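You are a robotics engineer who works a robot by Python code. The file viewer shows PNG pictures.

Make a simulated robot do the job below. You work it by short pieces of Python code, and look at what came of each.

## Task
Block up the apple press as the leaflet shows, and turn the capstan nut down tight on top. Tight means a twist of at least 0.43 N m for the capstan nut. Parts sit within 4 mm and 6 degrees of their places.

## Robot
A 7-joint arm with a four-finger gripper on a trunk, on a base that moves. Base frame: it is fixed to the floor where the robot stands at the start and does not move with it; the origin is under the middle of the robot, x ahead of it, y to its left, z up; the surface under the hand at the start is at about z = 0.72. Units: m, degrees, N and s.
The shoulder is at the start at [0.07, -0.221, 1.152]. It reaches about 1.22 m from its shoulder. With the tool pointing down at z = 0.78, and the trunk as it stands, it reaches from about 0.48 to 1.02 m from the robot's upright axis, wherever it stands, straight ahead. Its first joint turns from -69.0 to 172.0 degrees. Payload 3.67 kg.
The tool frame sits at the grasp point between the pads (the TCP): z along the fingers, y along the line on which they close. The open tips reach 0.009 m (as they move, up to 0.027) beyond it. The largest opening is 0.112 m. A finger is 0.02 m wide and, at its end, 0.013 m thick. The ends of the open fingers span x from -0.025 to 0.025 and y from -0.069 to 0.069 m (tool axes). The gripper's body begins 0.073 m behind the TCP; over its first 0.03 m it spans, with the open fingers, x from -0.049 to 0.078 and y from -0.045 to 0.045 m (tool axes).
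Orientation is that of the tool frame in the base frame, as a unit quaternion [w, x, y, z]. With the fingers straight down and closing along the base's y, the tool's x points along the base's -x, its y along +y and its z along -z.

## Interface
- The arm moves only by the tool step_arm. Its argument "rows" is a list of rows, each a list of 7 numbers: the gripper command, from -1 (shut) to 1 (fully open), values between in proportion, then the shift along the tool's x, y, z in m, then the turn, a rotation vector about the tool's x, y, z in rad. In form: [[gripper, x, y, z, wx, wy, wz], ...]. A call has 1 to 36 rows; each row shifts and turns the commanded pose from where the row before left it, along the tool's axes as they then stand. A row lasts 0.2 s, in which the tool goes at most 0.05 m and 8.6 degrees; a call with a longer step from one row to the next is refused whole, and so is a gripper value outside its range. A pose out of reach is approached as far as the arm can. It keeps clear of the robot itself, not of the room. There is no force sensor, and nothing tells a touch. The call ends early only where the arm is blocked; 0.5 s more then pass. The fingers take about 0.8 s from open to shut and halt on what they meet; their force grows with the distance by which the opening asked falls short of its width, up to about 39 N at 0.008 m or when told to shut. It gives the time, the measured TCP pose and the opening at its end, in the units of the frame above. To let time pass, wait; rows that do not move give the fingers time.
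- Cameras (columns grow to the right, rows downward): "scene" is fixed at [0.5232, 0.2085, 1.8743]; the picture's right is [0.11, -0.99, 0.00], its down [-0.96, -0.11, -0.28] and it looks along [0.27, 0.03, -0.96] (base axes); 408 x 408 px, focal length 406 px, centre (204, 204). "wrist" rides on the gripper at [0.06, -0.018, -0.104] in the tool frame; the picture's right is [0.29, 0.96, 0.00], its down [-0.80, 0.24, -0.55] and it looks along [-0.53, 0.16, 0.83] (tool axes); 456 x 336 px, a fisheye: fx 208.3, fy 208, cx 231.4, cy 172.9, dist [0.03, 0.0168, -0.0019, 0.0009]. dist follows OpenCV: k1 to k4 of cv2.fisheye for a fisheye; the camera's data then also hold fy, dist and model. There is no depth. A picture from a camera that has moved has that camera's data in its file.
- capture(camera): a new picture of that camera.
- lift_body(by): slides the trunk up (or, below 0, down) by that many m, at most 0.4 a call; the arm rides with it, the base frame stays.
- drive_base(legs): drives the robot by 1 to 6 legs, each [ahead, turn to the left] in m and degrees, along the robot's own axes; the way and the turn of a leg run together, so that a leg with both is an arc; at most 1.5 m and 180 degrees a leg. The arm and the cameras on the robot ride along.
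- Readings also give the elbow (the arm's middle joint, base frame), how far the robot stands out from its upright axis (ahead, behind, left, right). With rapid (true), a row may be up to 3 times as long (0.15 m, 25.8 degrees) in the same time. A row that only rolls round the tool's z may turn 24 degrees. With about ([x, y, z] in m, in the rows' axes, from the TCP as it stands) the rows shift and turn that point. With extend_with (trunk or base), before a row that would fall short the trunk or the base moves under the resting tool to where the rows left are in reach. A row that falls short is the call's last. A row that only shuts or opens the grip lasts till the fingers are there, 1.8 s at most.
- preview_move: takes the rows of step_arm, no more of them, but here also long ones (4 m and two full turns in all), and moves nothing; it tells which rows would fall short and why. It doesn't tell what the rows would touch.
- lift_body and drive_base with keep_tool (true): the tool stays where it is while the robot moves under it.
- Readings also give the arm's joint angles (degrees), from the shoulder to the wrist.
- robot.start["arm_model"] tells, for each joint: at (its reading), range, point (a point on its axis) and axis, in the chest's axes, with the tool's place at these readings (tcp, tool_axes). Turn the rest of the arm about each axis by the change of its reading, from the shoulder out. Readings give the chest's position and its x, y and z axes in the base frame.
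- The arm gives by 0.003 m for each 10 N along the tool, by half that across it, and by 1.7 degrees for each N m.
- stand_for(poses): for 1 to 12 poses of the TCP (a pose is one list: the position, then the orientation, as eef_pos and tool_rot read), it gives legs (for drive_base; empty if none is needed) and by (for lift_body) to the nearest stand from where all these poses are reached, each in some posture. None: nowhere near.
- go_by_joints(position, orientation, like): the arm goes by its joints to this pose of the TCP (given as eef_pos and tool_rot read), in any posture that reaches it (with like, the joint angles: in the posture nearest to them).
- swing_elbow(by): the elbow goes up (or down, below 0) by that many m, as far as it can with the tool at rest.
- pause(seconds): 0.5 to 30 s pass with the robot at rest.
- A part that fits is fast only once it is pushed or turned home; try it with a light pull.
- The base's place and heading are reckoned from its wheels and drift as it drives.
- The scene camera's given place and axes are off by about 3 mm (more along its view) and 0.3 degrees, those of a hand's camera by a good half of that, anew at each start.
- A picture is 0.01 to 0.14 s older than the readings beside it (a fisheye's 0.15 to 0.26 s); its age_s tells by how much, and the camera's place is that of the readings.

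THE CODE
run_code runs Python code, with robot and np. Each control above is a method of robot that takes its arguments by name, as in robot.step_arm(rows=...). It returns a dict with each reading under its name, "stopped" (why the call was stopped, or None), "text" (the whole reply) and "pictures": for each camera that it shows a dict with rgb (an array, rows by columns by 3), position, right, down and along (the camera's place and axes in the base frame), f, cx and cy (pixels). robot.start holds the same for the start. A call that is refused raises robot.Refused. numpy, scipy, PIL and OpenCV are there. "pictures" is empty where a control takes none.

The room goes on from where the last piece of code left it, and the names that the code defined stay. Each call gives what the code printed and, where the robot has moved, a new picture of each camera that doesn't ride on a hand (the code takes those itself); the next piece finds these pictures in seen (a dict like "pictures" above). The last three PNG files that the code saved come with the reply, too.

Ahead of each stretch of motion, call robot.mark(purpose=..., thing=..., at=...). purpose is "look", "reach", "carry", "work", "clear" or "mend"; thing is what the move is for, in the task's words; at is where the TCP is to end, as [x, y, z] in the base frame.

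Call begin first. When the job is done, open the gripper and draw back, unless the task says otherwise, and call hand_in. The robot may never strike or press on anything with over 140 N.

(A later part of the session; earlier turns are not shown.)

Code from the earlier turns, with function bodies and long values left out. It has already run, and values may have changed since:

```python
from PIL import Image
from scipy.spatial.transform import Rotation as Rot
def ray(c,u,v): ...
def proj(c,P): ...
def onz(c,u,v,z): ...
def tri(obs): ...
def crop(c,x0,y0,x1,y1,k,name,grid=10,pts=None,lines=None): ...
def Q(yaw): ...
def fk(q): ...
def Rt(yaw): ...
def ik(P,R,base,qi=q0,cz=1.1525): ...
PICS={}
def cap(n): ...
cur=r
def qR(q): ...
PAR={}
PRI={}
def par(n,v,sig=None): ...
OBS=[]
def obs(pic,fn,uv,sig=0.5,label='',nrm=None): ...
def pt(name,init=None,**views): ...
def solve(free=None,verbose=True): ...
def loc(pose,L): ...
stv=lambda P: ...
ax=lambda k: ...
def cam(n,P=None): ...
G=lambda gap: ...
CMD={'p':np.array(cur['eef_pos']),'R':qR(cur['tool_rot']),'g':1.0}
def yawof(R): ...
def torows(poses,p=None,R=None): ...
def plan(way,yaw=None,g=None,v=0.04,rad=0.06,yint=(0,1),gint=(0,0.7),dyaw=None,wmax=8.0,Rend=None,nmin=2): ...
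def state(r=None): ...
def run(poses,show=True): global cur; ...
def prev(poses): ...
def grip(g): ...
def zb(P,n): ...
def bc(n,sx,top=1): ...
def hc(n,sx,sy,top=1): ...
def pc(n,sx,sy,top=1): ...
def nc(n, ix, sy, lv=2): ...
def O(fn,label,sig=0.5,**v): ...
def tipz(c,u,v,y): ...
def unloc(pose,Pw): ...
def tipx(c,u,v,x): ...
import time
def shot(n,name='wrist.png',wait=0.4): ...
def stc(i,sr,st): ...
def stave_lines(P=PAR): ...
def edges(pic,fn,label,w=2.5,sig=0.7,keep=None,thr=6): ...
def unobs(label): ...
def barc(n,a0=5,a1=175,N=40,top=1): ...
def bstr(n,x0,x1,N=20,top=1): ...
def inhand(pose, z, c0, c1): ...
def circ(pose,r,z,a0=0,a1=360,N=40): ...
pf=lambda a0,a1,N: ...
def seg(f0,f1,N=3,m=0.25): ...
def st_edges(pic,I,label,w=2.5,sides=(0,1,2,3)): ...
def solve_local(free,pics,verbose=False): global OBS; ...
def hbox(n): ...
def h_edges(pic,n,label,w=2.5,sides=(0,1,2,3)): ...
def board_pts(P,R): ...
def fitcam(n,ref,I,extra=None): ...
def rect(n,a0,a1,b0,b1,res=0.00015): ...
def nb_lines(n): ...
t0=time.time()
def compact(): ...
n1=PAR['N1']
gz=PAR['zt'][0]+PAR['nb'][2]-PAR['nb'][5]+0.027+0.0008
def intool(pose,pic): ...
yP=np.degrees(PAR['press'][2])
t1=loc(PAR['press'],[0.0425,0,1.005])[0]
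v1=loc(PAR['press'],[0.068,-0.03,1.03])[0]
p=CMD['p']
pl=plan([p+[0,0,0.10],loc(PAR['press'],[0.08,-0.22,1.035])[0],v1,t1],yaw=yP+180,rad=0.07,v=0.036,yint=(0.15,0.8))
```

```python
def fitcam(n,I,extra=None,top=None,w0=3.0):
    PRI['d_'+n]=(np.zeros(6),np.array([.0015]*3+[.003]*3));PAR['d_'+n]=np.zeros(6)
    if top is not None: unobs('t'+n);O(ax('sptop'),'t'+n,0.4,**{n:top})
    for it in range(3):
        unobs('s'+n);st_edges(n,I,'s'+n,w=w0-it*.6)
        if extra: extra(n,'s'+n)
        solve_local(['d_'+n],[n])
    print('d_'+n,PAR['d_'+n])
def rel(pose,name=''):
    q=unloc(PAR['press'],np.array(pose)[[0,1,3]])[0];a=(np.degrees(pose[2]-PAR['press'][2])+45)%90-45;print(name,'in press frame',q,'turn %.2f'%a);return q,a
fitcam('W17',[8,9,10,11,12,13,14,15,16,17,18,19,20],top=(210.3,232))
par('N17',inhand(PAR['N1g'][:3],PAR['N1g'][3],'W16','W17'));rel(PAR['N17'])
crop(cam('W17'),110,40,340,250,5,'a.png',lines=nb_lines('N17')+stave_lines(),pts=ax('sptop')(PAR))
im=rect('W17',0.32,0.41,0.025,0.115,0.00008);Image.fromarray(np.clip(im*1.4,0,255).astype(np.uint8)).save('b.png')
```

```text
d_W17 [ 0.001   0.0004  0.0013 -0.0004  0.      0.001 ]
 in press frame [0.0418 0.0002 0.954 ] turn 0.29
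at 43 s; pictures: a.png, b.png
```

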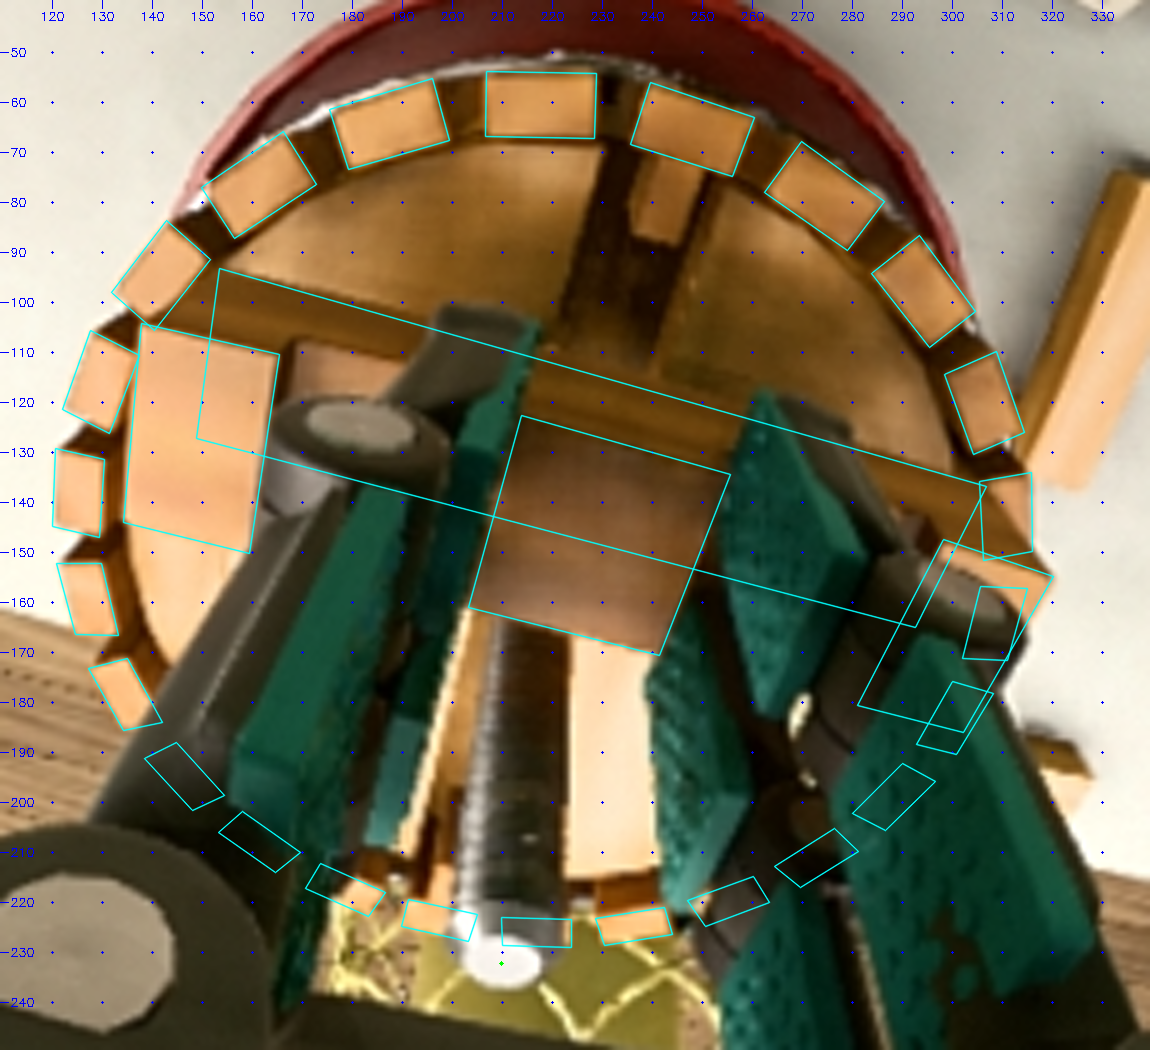

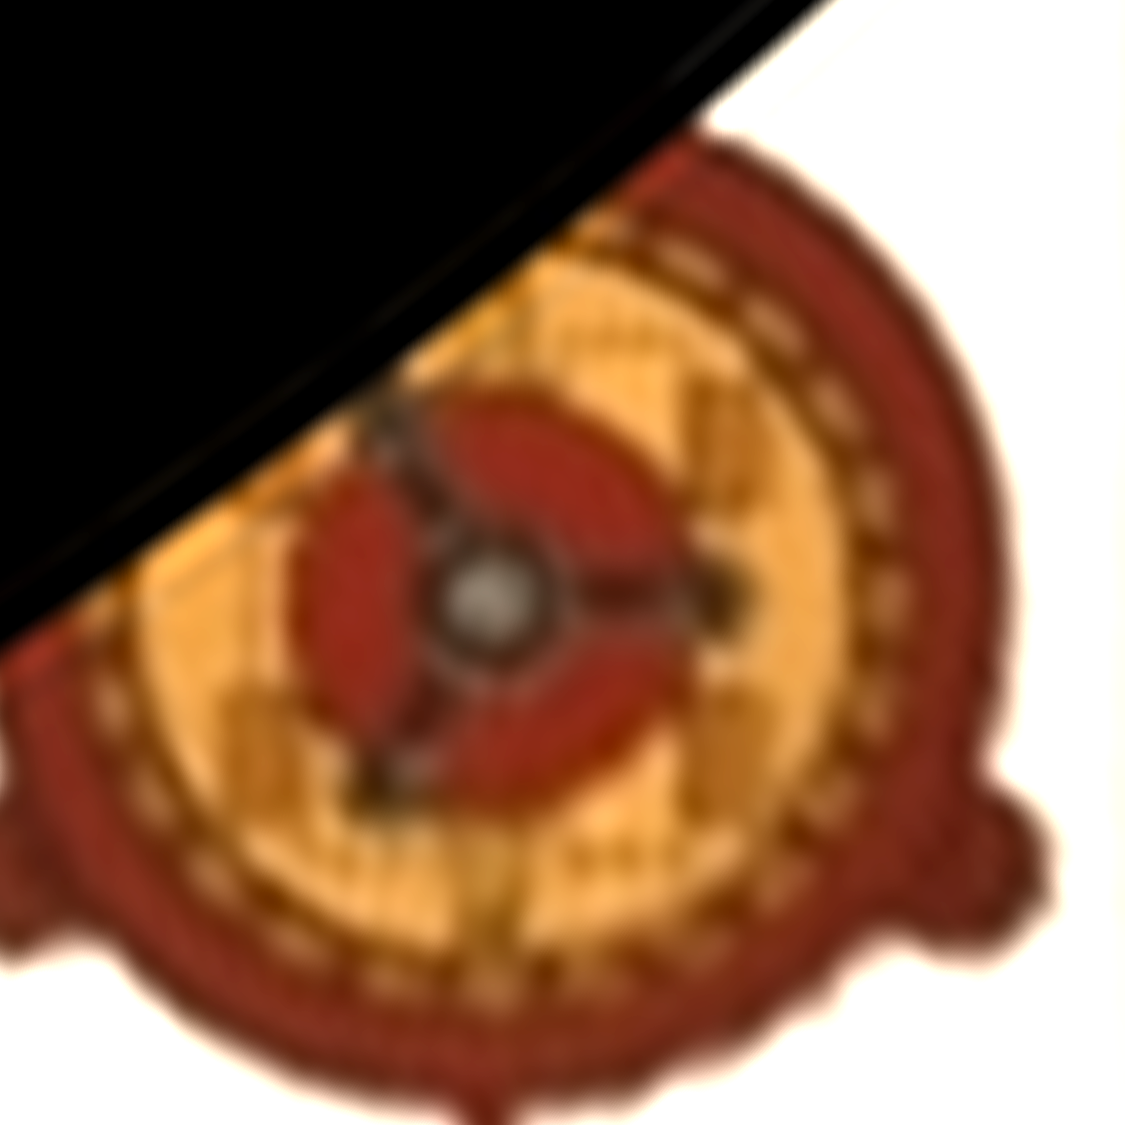

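```python
Rp=Rot.from_euler('z',PAR['press'][2]).as_matrix();zboard=0.9058+PAR['board'][2]
p=CMD['p']
run(plan([p+Rp@[-0.0018,-0.0002,-0.014],p+Rp@[-0.0036,-0.0002,-0.024],p+Rp@[-0.0036,-0.0002,zboard-0.954-0.0003]],v=0.008,rad=0.003,dyaw=-0.25))
W18=shot('W18')
fitcam('W18',[8,9,10,11,12,13,14,15,16,17,18,19,20])
par('N18',inhand(PAR['N1g'][:3],PAR['N1g'][3],'W16','W18'));rel(PAR['N18'])
crop(cam('W18'),90,20,360,260,4,'a.png',lines=nb_lines('N18')+stave_lines(),pts=ax('sptop')(PAR))
```

```text
t 43.9 pos [0.8191, 0.3465, 0.9764] err mm [-0.4 -0.4  1.9] yaw -168.29 roterr [-0.   -0.    0.06] gap 0.0295 q [124.3, 10.5, 50.6, 96.9, -54.9, -59.4, -107.7] stopped None
W18 cam vs last reading [-0.7  1.7  0.5]
d_W18 [ 0.0007 -0.0008  0.0017 -0.0015  0.0003 -0.0004]
 in press frame [0.0374 0.0002 0.9264] turn -0.25
at 44 s; pictures: scene, wrist.png, a.png
```

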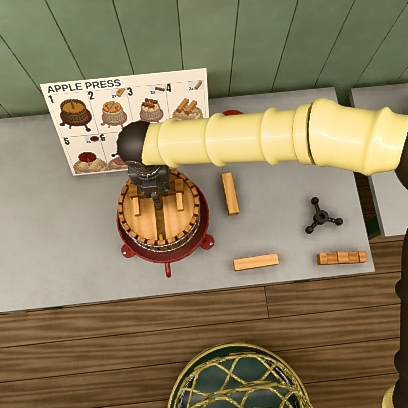

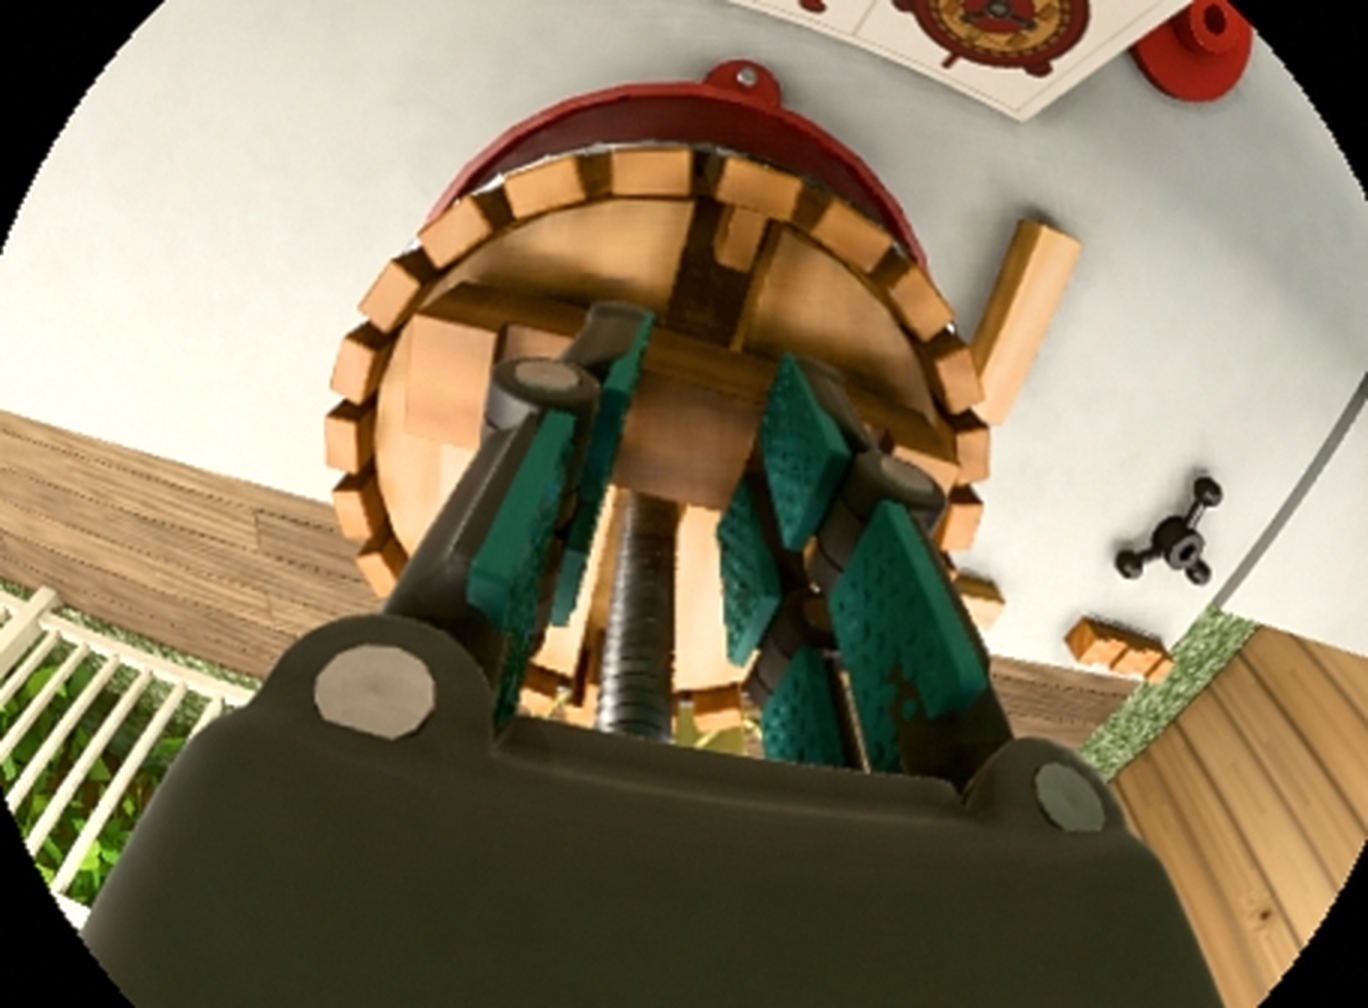

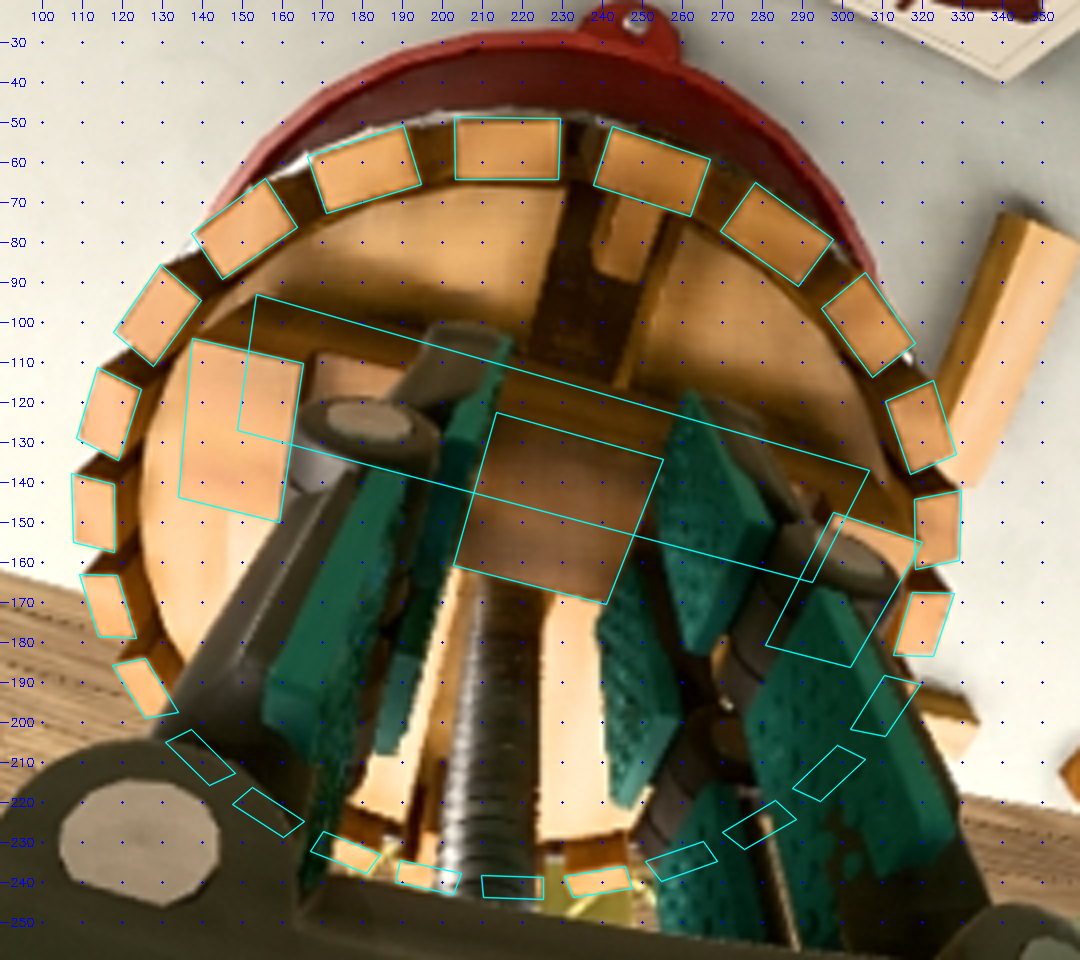

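```python
run(plan([CMD['p']+[0,0,-0.0015]],v=0.004,nmin=1))
robot.mark(purpose='clear',thing='notched block',at=[0.82,0.347,1.05])
grip(G(0.042))
W19=shot('W19','a.png')
fitcam('W19',[8,9,10,11,12,13,14,15,16,17,18,19,20])
def nb_edges(pic,n,label,parts,w=2.5):
    return [edges(pic,seg(nc(n,*a),nc(n,*b),4),label,w=w,thr=4) for a,b in parts]
VIS=[((3,-1,2),(2,-1,2)),((3,-1,2),(3,1,2)),((-1,1,2),(1,1,2)),((-1,-1,2),(1,-1,2)),((-2,-1,2),(-3,-1,2))]
par('N1f',inhand(PAR['N1g'][:3],PAR['N1g'][3],'W16','W19'))
for it in range(2):
    unobs('e19');print(nb_edges('W19','N1f','e19',VIS));solve_local(['N1f'],['W19'])
rel(PAR['N1f'],'N1 final')
crop(cam('W19'),90,20,360,260,4,'b.png',lines=nb_lines('N1f')+stave_lines())
n2=PAR['N2'];p=CMD['p']
pl=plan([p+Rp@[0.008,0,0.085],loc(PAR['press'],[0.02,-0.2,1.05])[0],[n2[0]+0.005,n2[1]+0.03,0.93],[n2[0],n2[1],0.83]],yaw=np.degrees(n2[2])+90,rad=0.05)
for P,R,g in pl[:7]: print(unloc(PAR['press'],P)[0])
prev(pl)
```

```text
t 44.2 pos [0.8191, 0.3465, 0.9764] err mm [-0.4 -0.4  3.4] yaw -168.29 roterr [-0.11 -0.01  0.06] gap 0.0295 q [124.3, 10.4, 50.6, 96.8, -54.8, -59.5, -107.7] stopped None
t 44.8 pos [0.8193, 0.3478, 0.9736] err mm [-0.2  0.9  0.6] yaw -168.29 roterr [-0.   -0.    0.06] gap 0.0426 q [124.1, 10.4, 50.5, 96.9, -54.9, -59.3, -107.7] stopped None
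W19 cam vs last reading [-0.3 -0.7 -0.8]
d_W19 [0.0004 0.     0.0016 0.0011 0.0024 0.0002]
[4, 4, 4, 2, 4]
[4, 4, 4, 1, 4]
N1 final in press frame [0.0376 0.0003 0.9245] turn -0.16
[ 0.0403 -0.0002  0.9881]
[ 0.0431 -0.0008  1.0182]
[ 0.0437 -0.019   1.0498]
[ 0.0394 -0.0555  1.0558]
[ 0.0344 -0.0931  1.0543]
[ 0.0293 -0.1306  1.0528]
[ 0.0237 -0.168   1.0507]
20 rows; every row is in reach
at 45 s; pictures: scene, a.png, b.png
```

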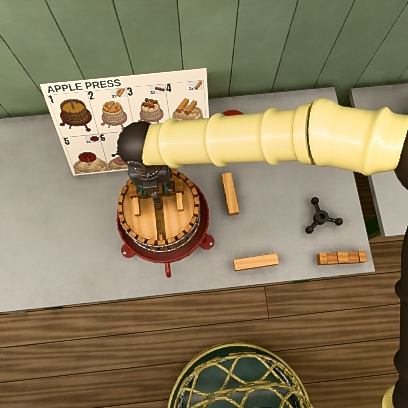

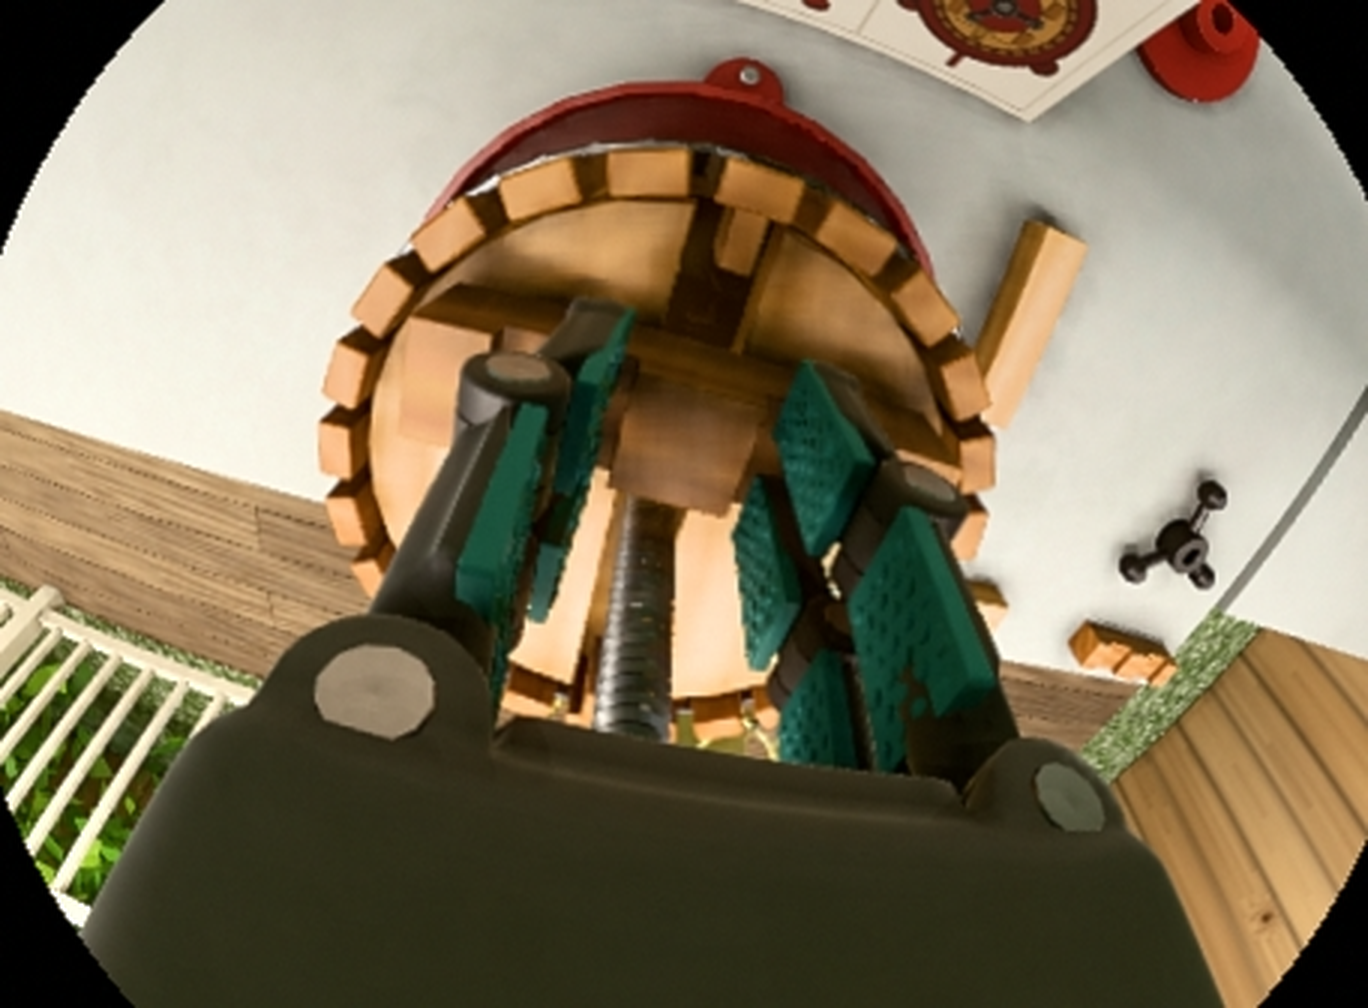

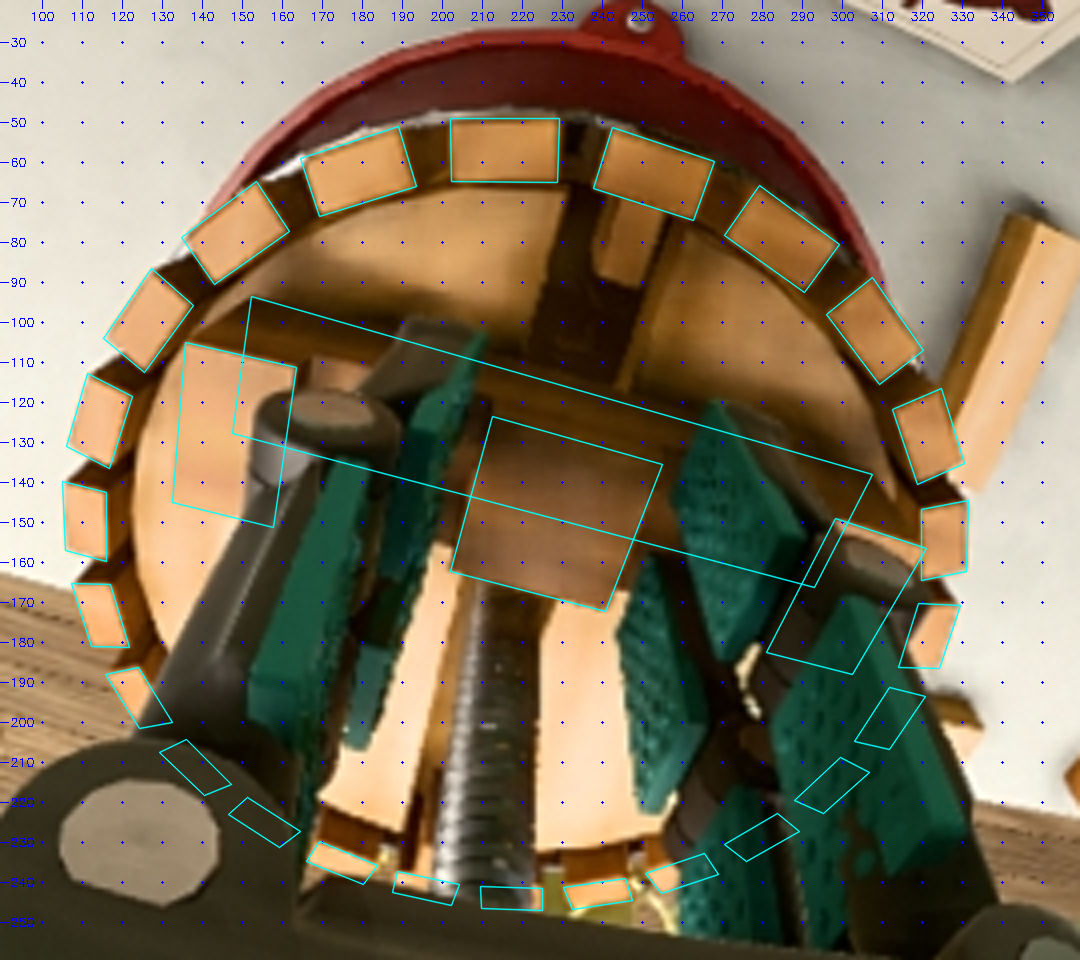

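```python
robot.mark(purpose='reach',thing='second notched block',at=[float(n2[0]),float(n2[1]),0.772])
run(pl);print(cur['elbow'])
W20=shot('W20')
crop(cam('W20'),130,50,330,190,6,'a.png',lines=nb_lines('N2'))
```

```text
t 49.4 pos [0.7324, -0.1681, 0.8304] err mm [ 1.1 -0.6  0.4] yaw -172.09 roterr [ 0.14 -0.33 -0.1 ] gap 0.0426 q [145.9, 68.2, 10.4, 137.0, -96.5, -59.5, -110.9] stopped None
[0.6016, -0.5605, 1.2991]
W20 cam vs last reading [0.5 0.2 1. ]
at 49 s; pictures: scene, wrist.png, a.png
```

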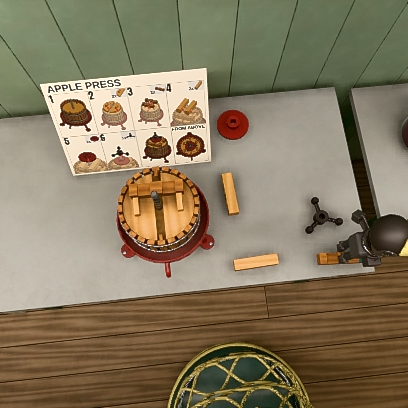

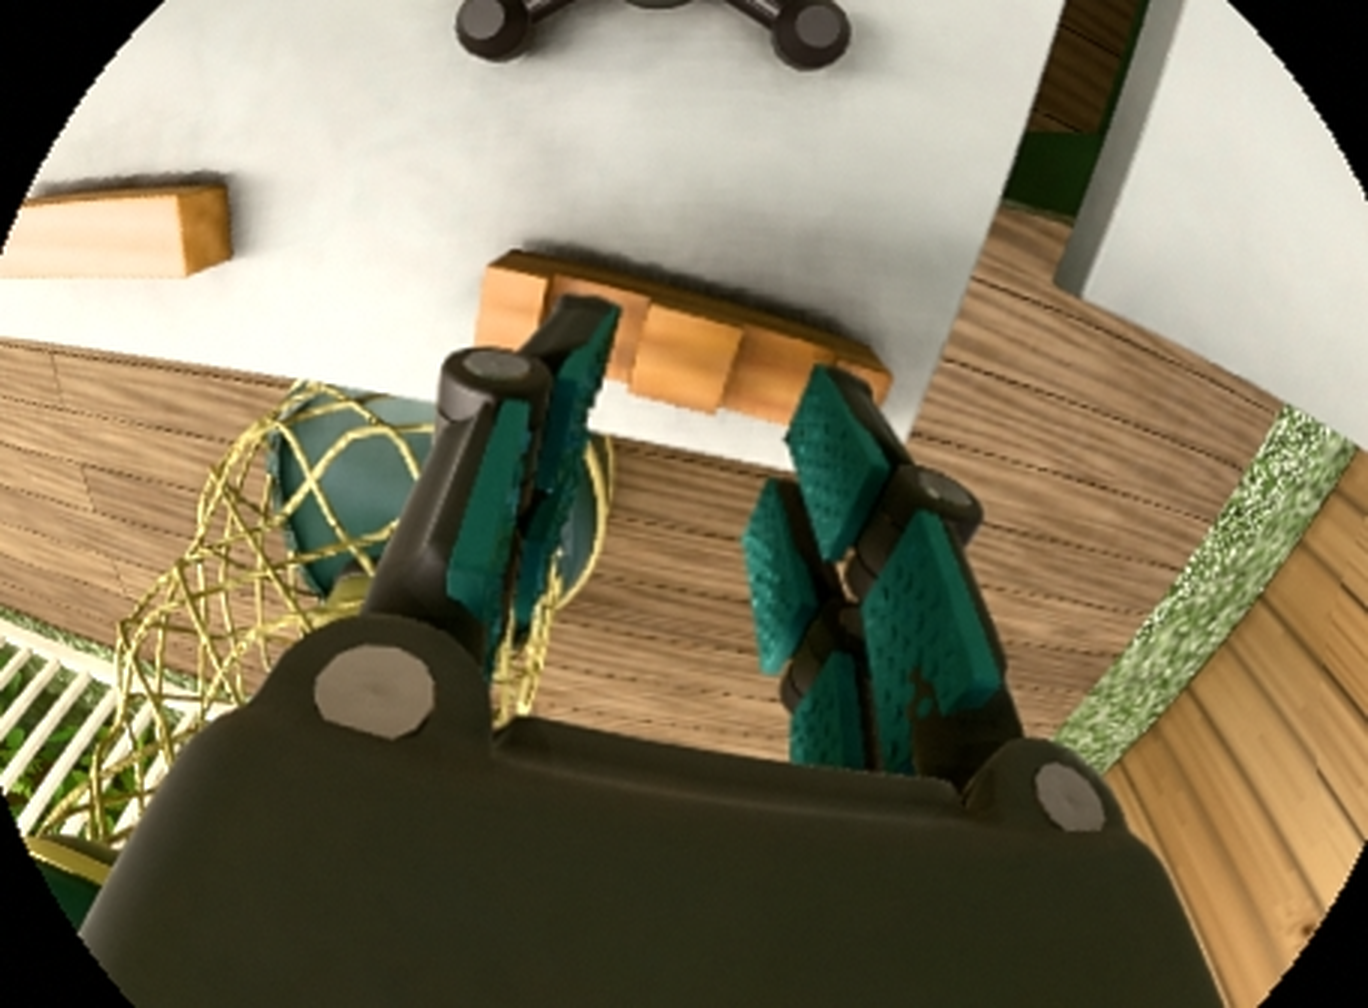

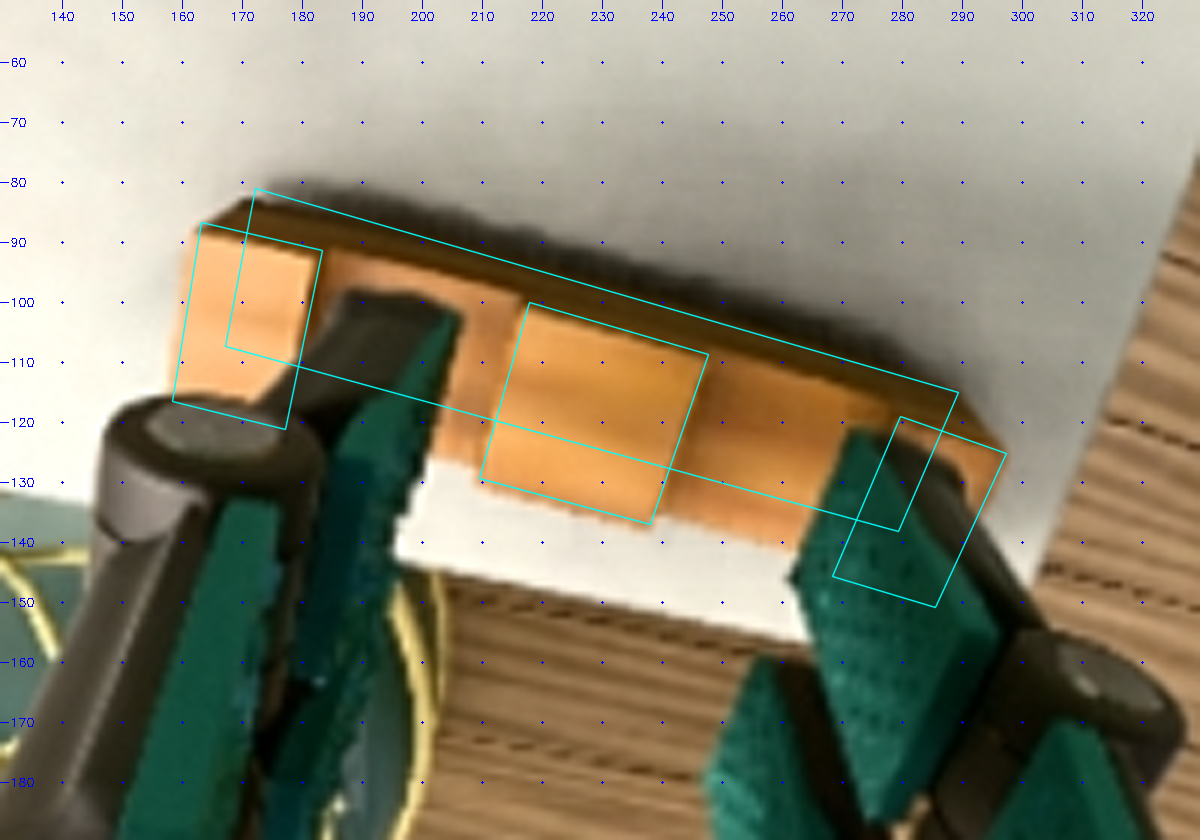

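```python
for it in range(2):
    unobs('e20');print(nb_edges('W20','N2','e20',VIS+[((-3,-1,2),(-3,1,2))][:0]));O(nc('N2',3,-1),'e20',W20=(162,88));O(nc('N2',-3,-1),'e20',W20=(297,125.3));solve_local(['N2'],['W20'],True)
n2=PAR['N2'];y2=np.degrees(n2[2])+90;g2=np.array([n2[0],n2[1],0])-Rt(y2)@[0.0015,0,0]
run(plan([g2+[0,0,0.80],g2+[0,0,gz]],yaw=y2,v=0.02))
grip(-1)
W21=shot('W21')
par('N2g',[*PAR['N2'],PAR['zt'][0]])
for it in range(3):
    unobs('e21');print(nb_edges('W21','N2g','e21',VIS,w=4-it));solve_local(['N2g'],['W21'])
print(PAR['N2g'],intool(PAR['N2g'],'W21'))
crop(cam('W21'),110,60,360,220,5,'a.png',lines=nb_lines('N2g'))
```

```text
[4, 4, 4, 4, 4]
N2 [ 0.73   -0.1667  1.7185] +- [0.0002 0.0003 0.0034]
[]
[4, 4, 4, 4, 3]
N2 [ 0.73   -0.1667  1.7182] +- [0.0002 0.0003 0.0035]
[]
t 50.8 pos [0.7282, -0.1673, 0.7719] err mm [-0.3 -0.4  0.5] yaw -171.62 roterr [ 0.02 -0.23 -0.07] gap 0.0426 q [135.7, 65.9, 12.3, 135.4, -103.2, -53.8, -107.0] stopped None
t 51.7 pos [0.7285, -0.1683, 0.7723] err mm [-0.  -1.4  0.9] yaw -171.62 roterr [ 0.13 -0.22 -0.07] gap 0.0291 q [135.8, 65.9, 12.1, 135.4, -103.2, -53.7, -107.0] stopped None
W21 cam vs last reading [-0.5  0.6 -1.2]
[4, 4, 4, 4, 4]
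[4, 4, 4, 3, 4]
[4, 4, 4, 3, 4]
[ 0.7288 -0.1675  1.7173  0.7204] (array([ 0.0006, -0.    ,  0.0508]), np.float64(270.0215114688858))
at 52 s; pictures: scene, wrist.png, a.png
```

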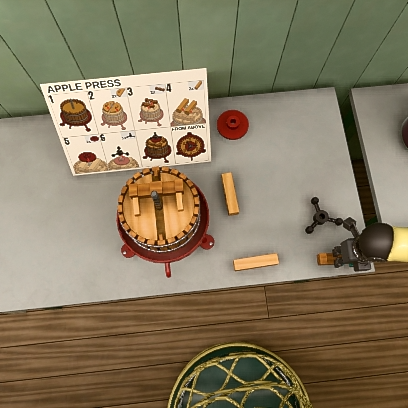

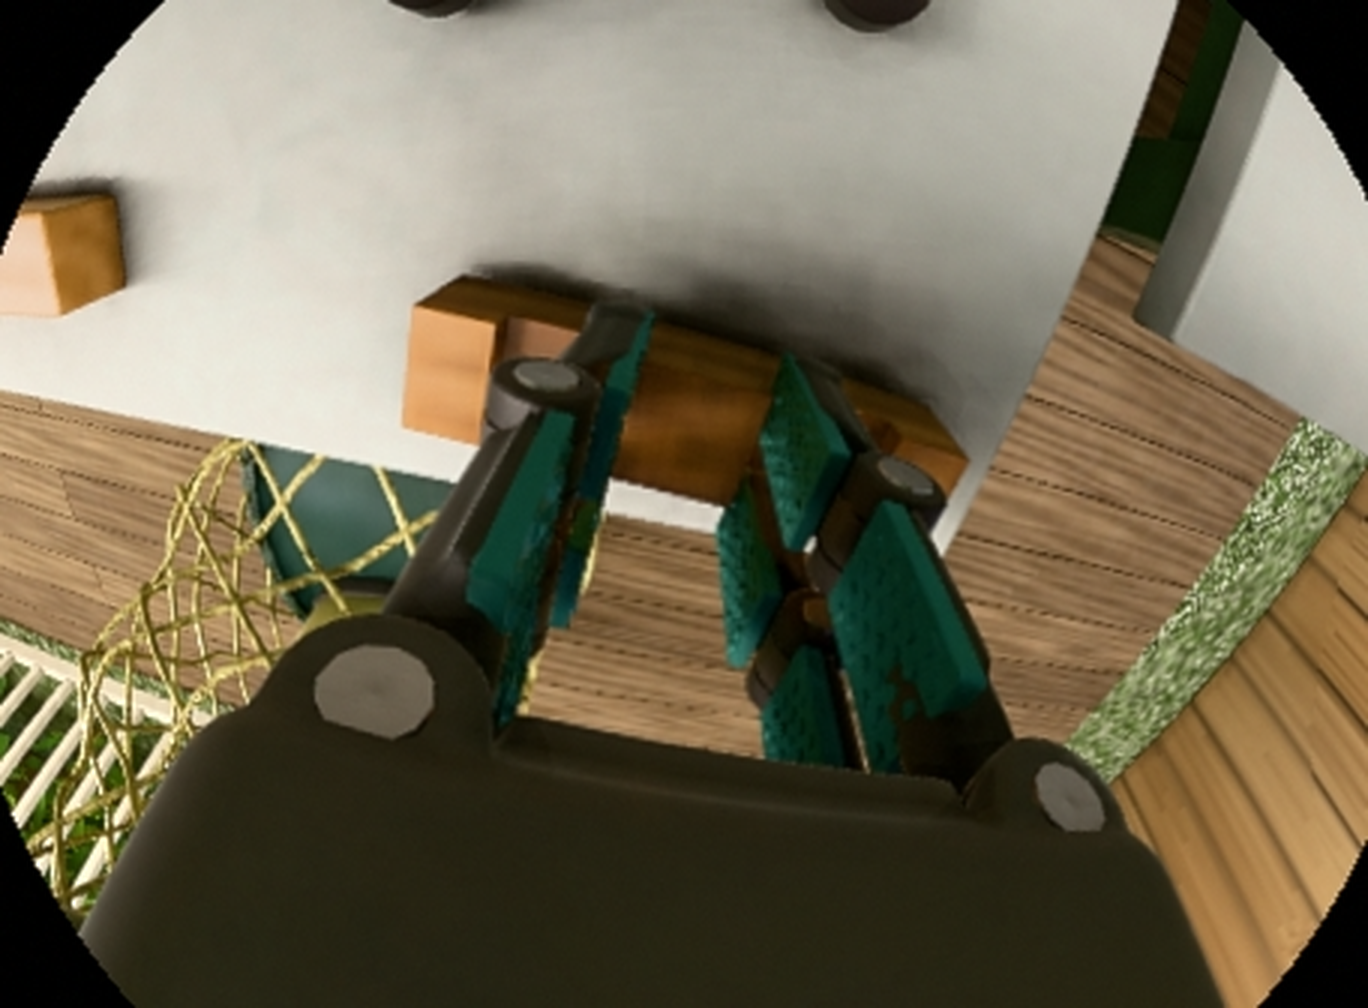

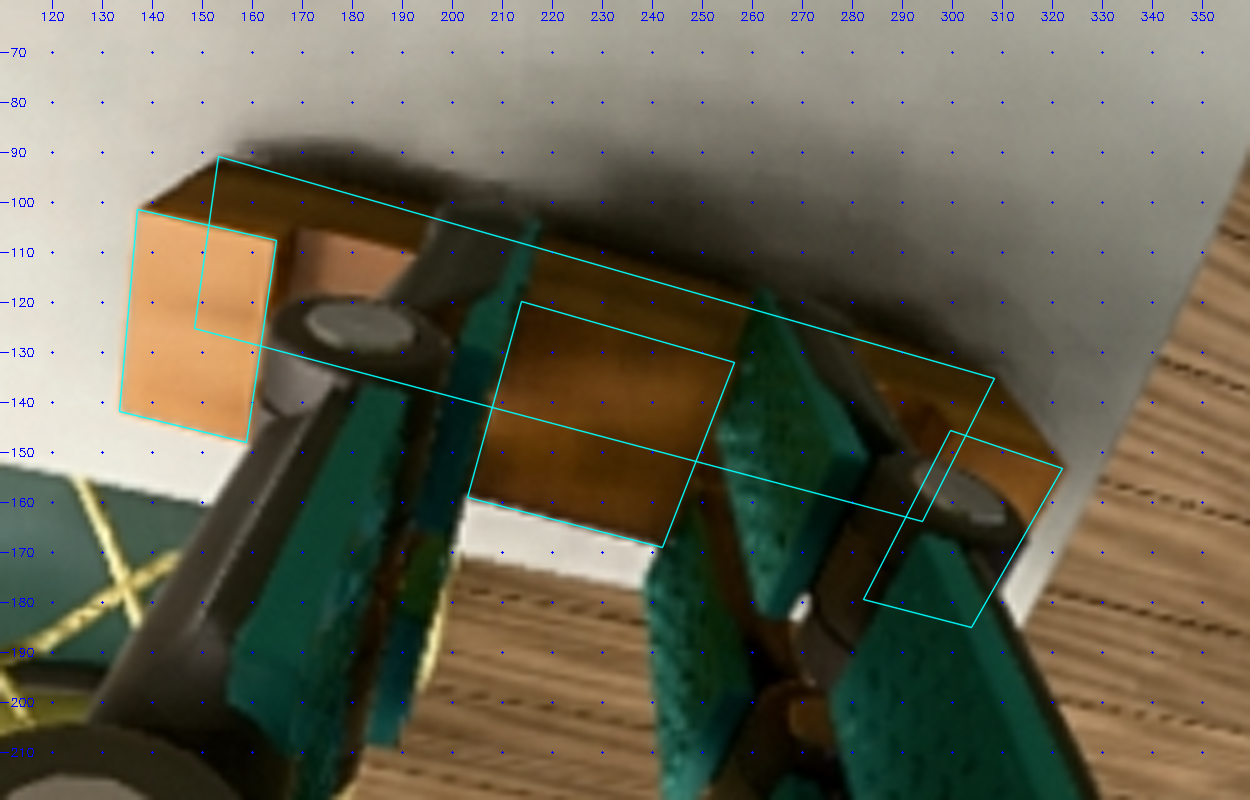

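```python
t2=loc(PAR['press'],[-0.0425,0,1.004])[0];v2=loc(PAR['press'],[-0.068,-0.03,1.03])[0]
robot.mark(purpose='carry',thing='second notched block',at=[float(t2[0]),float(t2[1]),0.975])
p=CMD['p']
pl=plan([p+[0,0.005,0.10],loc(PAR['press'],[-0.09,-0.23,1.035])[0],v2,t2],yaw=yP+180,rad=0.07,v=0.036,yint=(0.15,0.8))
prev(pl);run(pl)
W22=shot('W22')
crop(cam('W22'),110,0,350,220,5,'a.png',lines=stave_lines()+nb_lines('N1f'),pts=ax('sptop')(PAR))
```

```text
20 rows; every row is in reach
t 56.6 pos [0.7404, 0.3293, 1.0036] err mm [ 0.6 -1.1 -0.4] yaw -168.18 roterr [-0.19 -0.37 -0.07] gap 0.0291 q [128.9, 11.9, 53.6, 107.0, -55.8, -58.9, -99.4] stopped None
W22 cam vs last reading [-0.4  0.7  0.3]
at 57 s; pictures: scene, wrist.png, a.png
```

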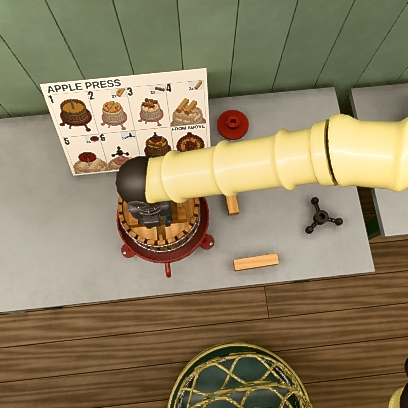

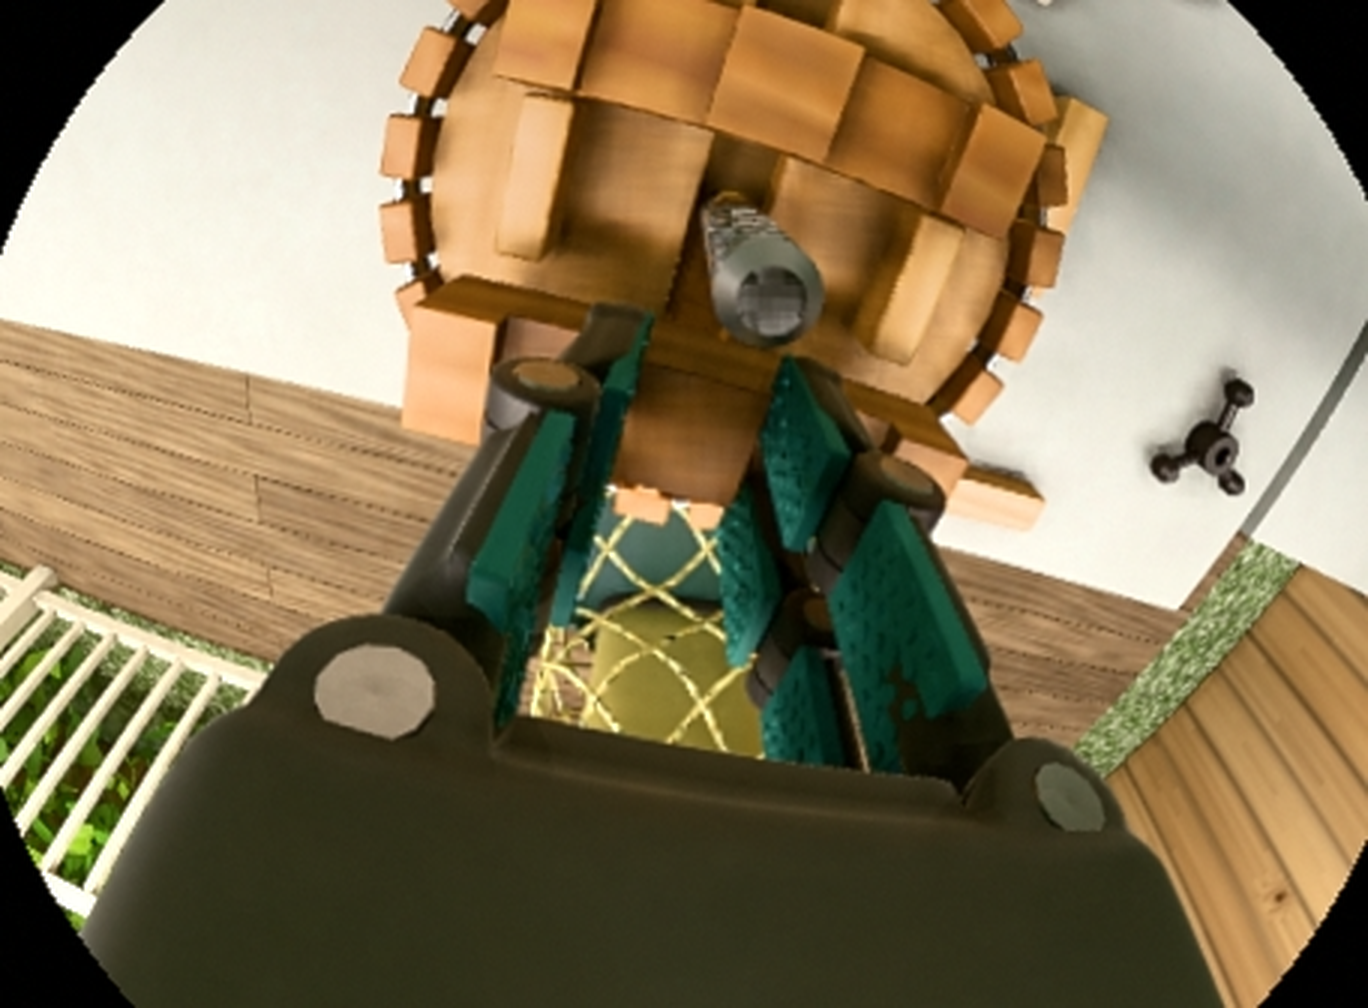

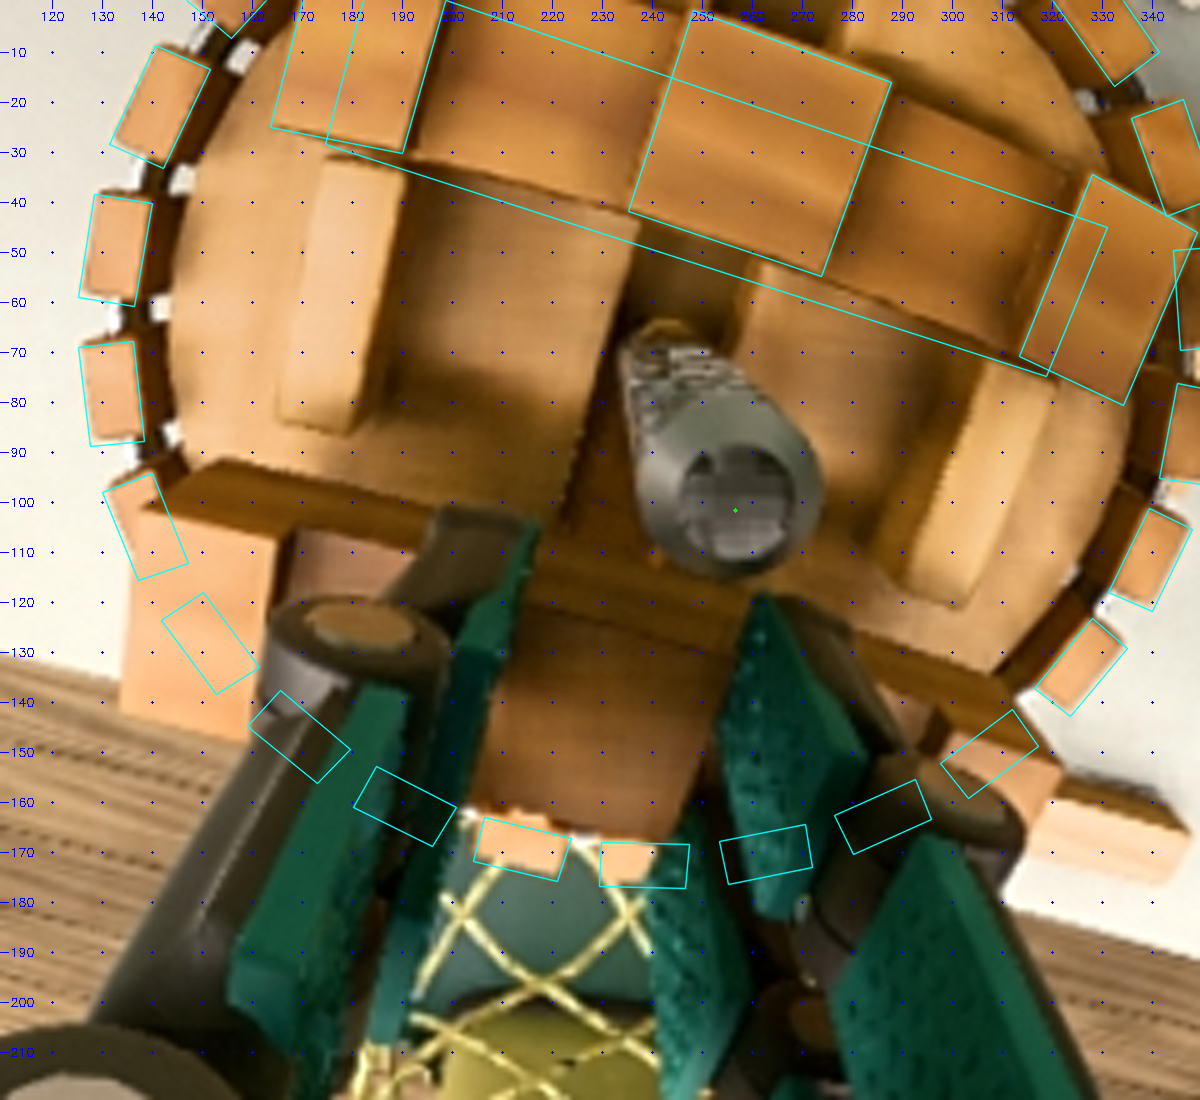

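```python
fitcam('W22',[4,5,6,7,8,17,18,19],top=(257,100.3))
par('N22',inhand(PAR['N2g'][:3],PAR['N2g'][3],'W21','W22'));q,a=rel(PAR['N22'])
par('Af2',PAR['Af']);par('Bf2',PAR['Bf'])
c=cam('W22')
print('handle ends',unloc(PAR['press'],[onz(c,*uv,0.9447) for uv in[(165.5,84),(180,86.3),(291,117.5),(302,121.5)]]))
print('top face',unloc(PAR['press'],[onz(c,*uv,1.0235) for uv in[(245.5,100),(268.3,101),(257,88.7),(257,111.7)]]))
for z in(1.018,1.015): print('spindle',z,unloc(PAR['press'],[onz(c,*uv,z) for uv in[(237,96),(274,97),(256,115),(254,77.5)]]))
p=CMD['p']
run(plan([p+Rp@[-0.0405-q[0],-q[1],0.940-q[2]],p+Rp@[-0.0382-q[0],-q[1],0.930-q[2]],p+Rp@[-0.0382-q[0],-q[1],0.9235-q[2]]],v=0.008,rad=0.003,dyaw=-a))
W23=shot('W23')
fitcam('W23',[3,4,5,6,7,17,18,19,20])
par('N23',inhand(PAR['N2g'][:3],PAR['N2g'][3],'W21','W23'));rel(PAR['N23'])
crop(cam('W23'),90,0,380,240,4,'a.png',lines=nb_lines('N23')+stave_lines()+nb_lines('N1f'),pts=ax('sptop')(PAR))
```

```text
d_W22 [-0.0007 -0.0001  0.0007 -0.0019  0.0026 -0.0004]
 in press frame [-0.0422 -0.0003  0.9537] turn -0.23
handle ends [[-0.022   0.0576  0.9447]
 [-0.0213  0.0458  0.9447]
 [-0.0206 -0.0479  0.9447]
 [-0.0207 -0.0587  0.9447]]
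top face [[-0.0014  0.0045  1.0235]
 [ 0.0011 -0.0046  1.0235]
 [ 0.0045  0.0016  1.0235]
 [-0.0048 -0.0017  1.0235]]
spindle 1.018 [[-0.002   0.0078  1.018 ]
 [ 0.0026 -0.0078  1.018 ]
 [-0.0078 -0.003   1.018 ]
 [ 0.008   0.0034  1.018 ]]
spindle 1.015 [[-0.0026  0.0075  1.015 ]
 [ 0.0021 -0.0086  1.015 ]
 [-0.0087 -0.0036  1.015 ]
 [ 0.0077  0.0029  1.015 ]]
t 58.2 pos [0.7443, 0.3318, 0.9747] err mm [0.7 0.3 0.9] yaw -167.71 roterr [-0.1  -0.13  0.16] gap 0.0291 q [127.1, 11.0, 52.2, 106.8, -57.4, -56.6, -99.5] stopped None
W23 cam vs last reading [ 0.4 -0.4 -0.3]
d_W23 [-0.0011 -0.0001  0.0011  0.0001 -0.0009  0.0003]
 in press frame [-0.0373 -0.0002  0.9247] turn 0.41
at 58 s; pictures: scene, wrist.png, a.png
```

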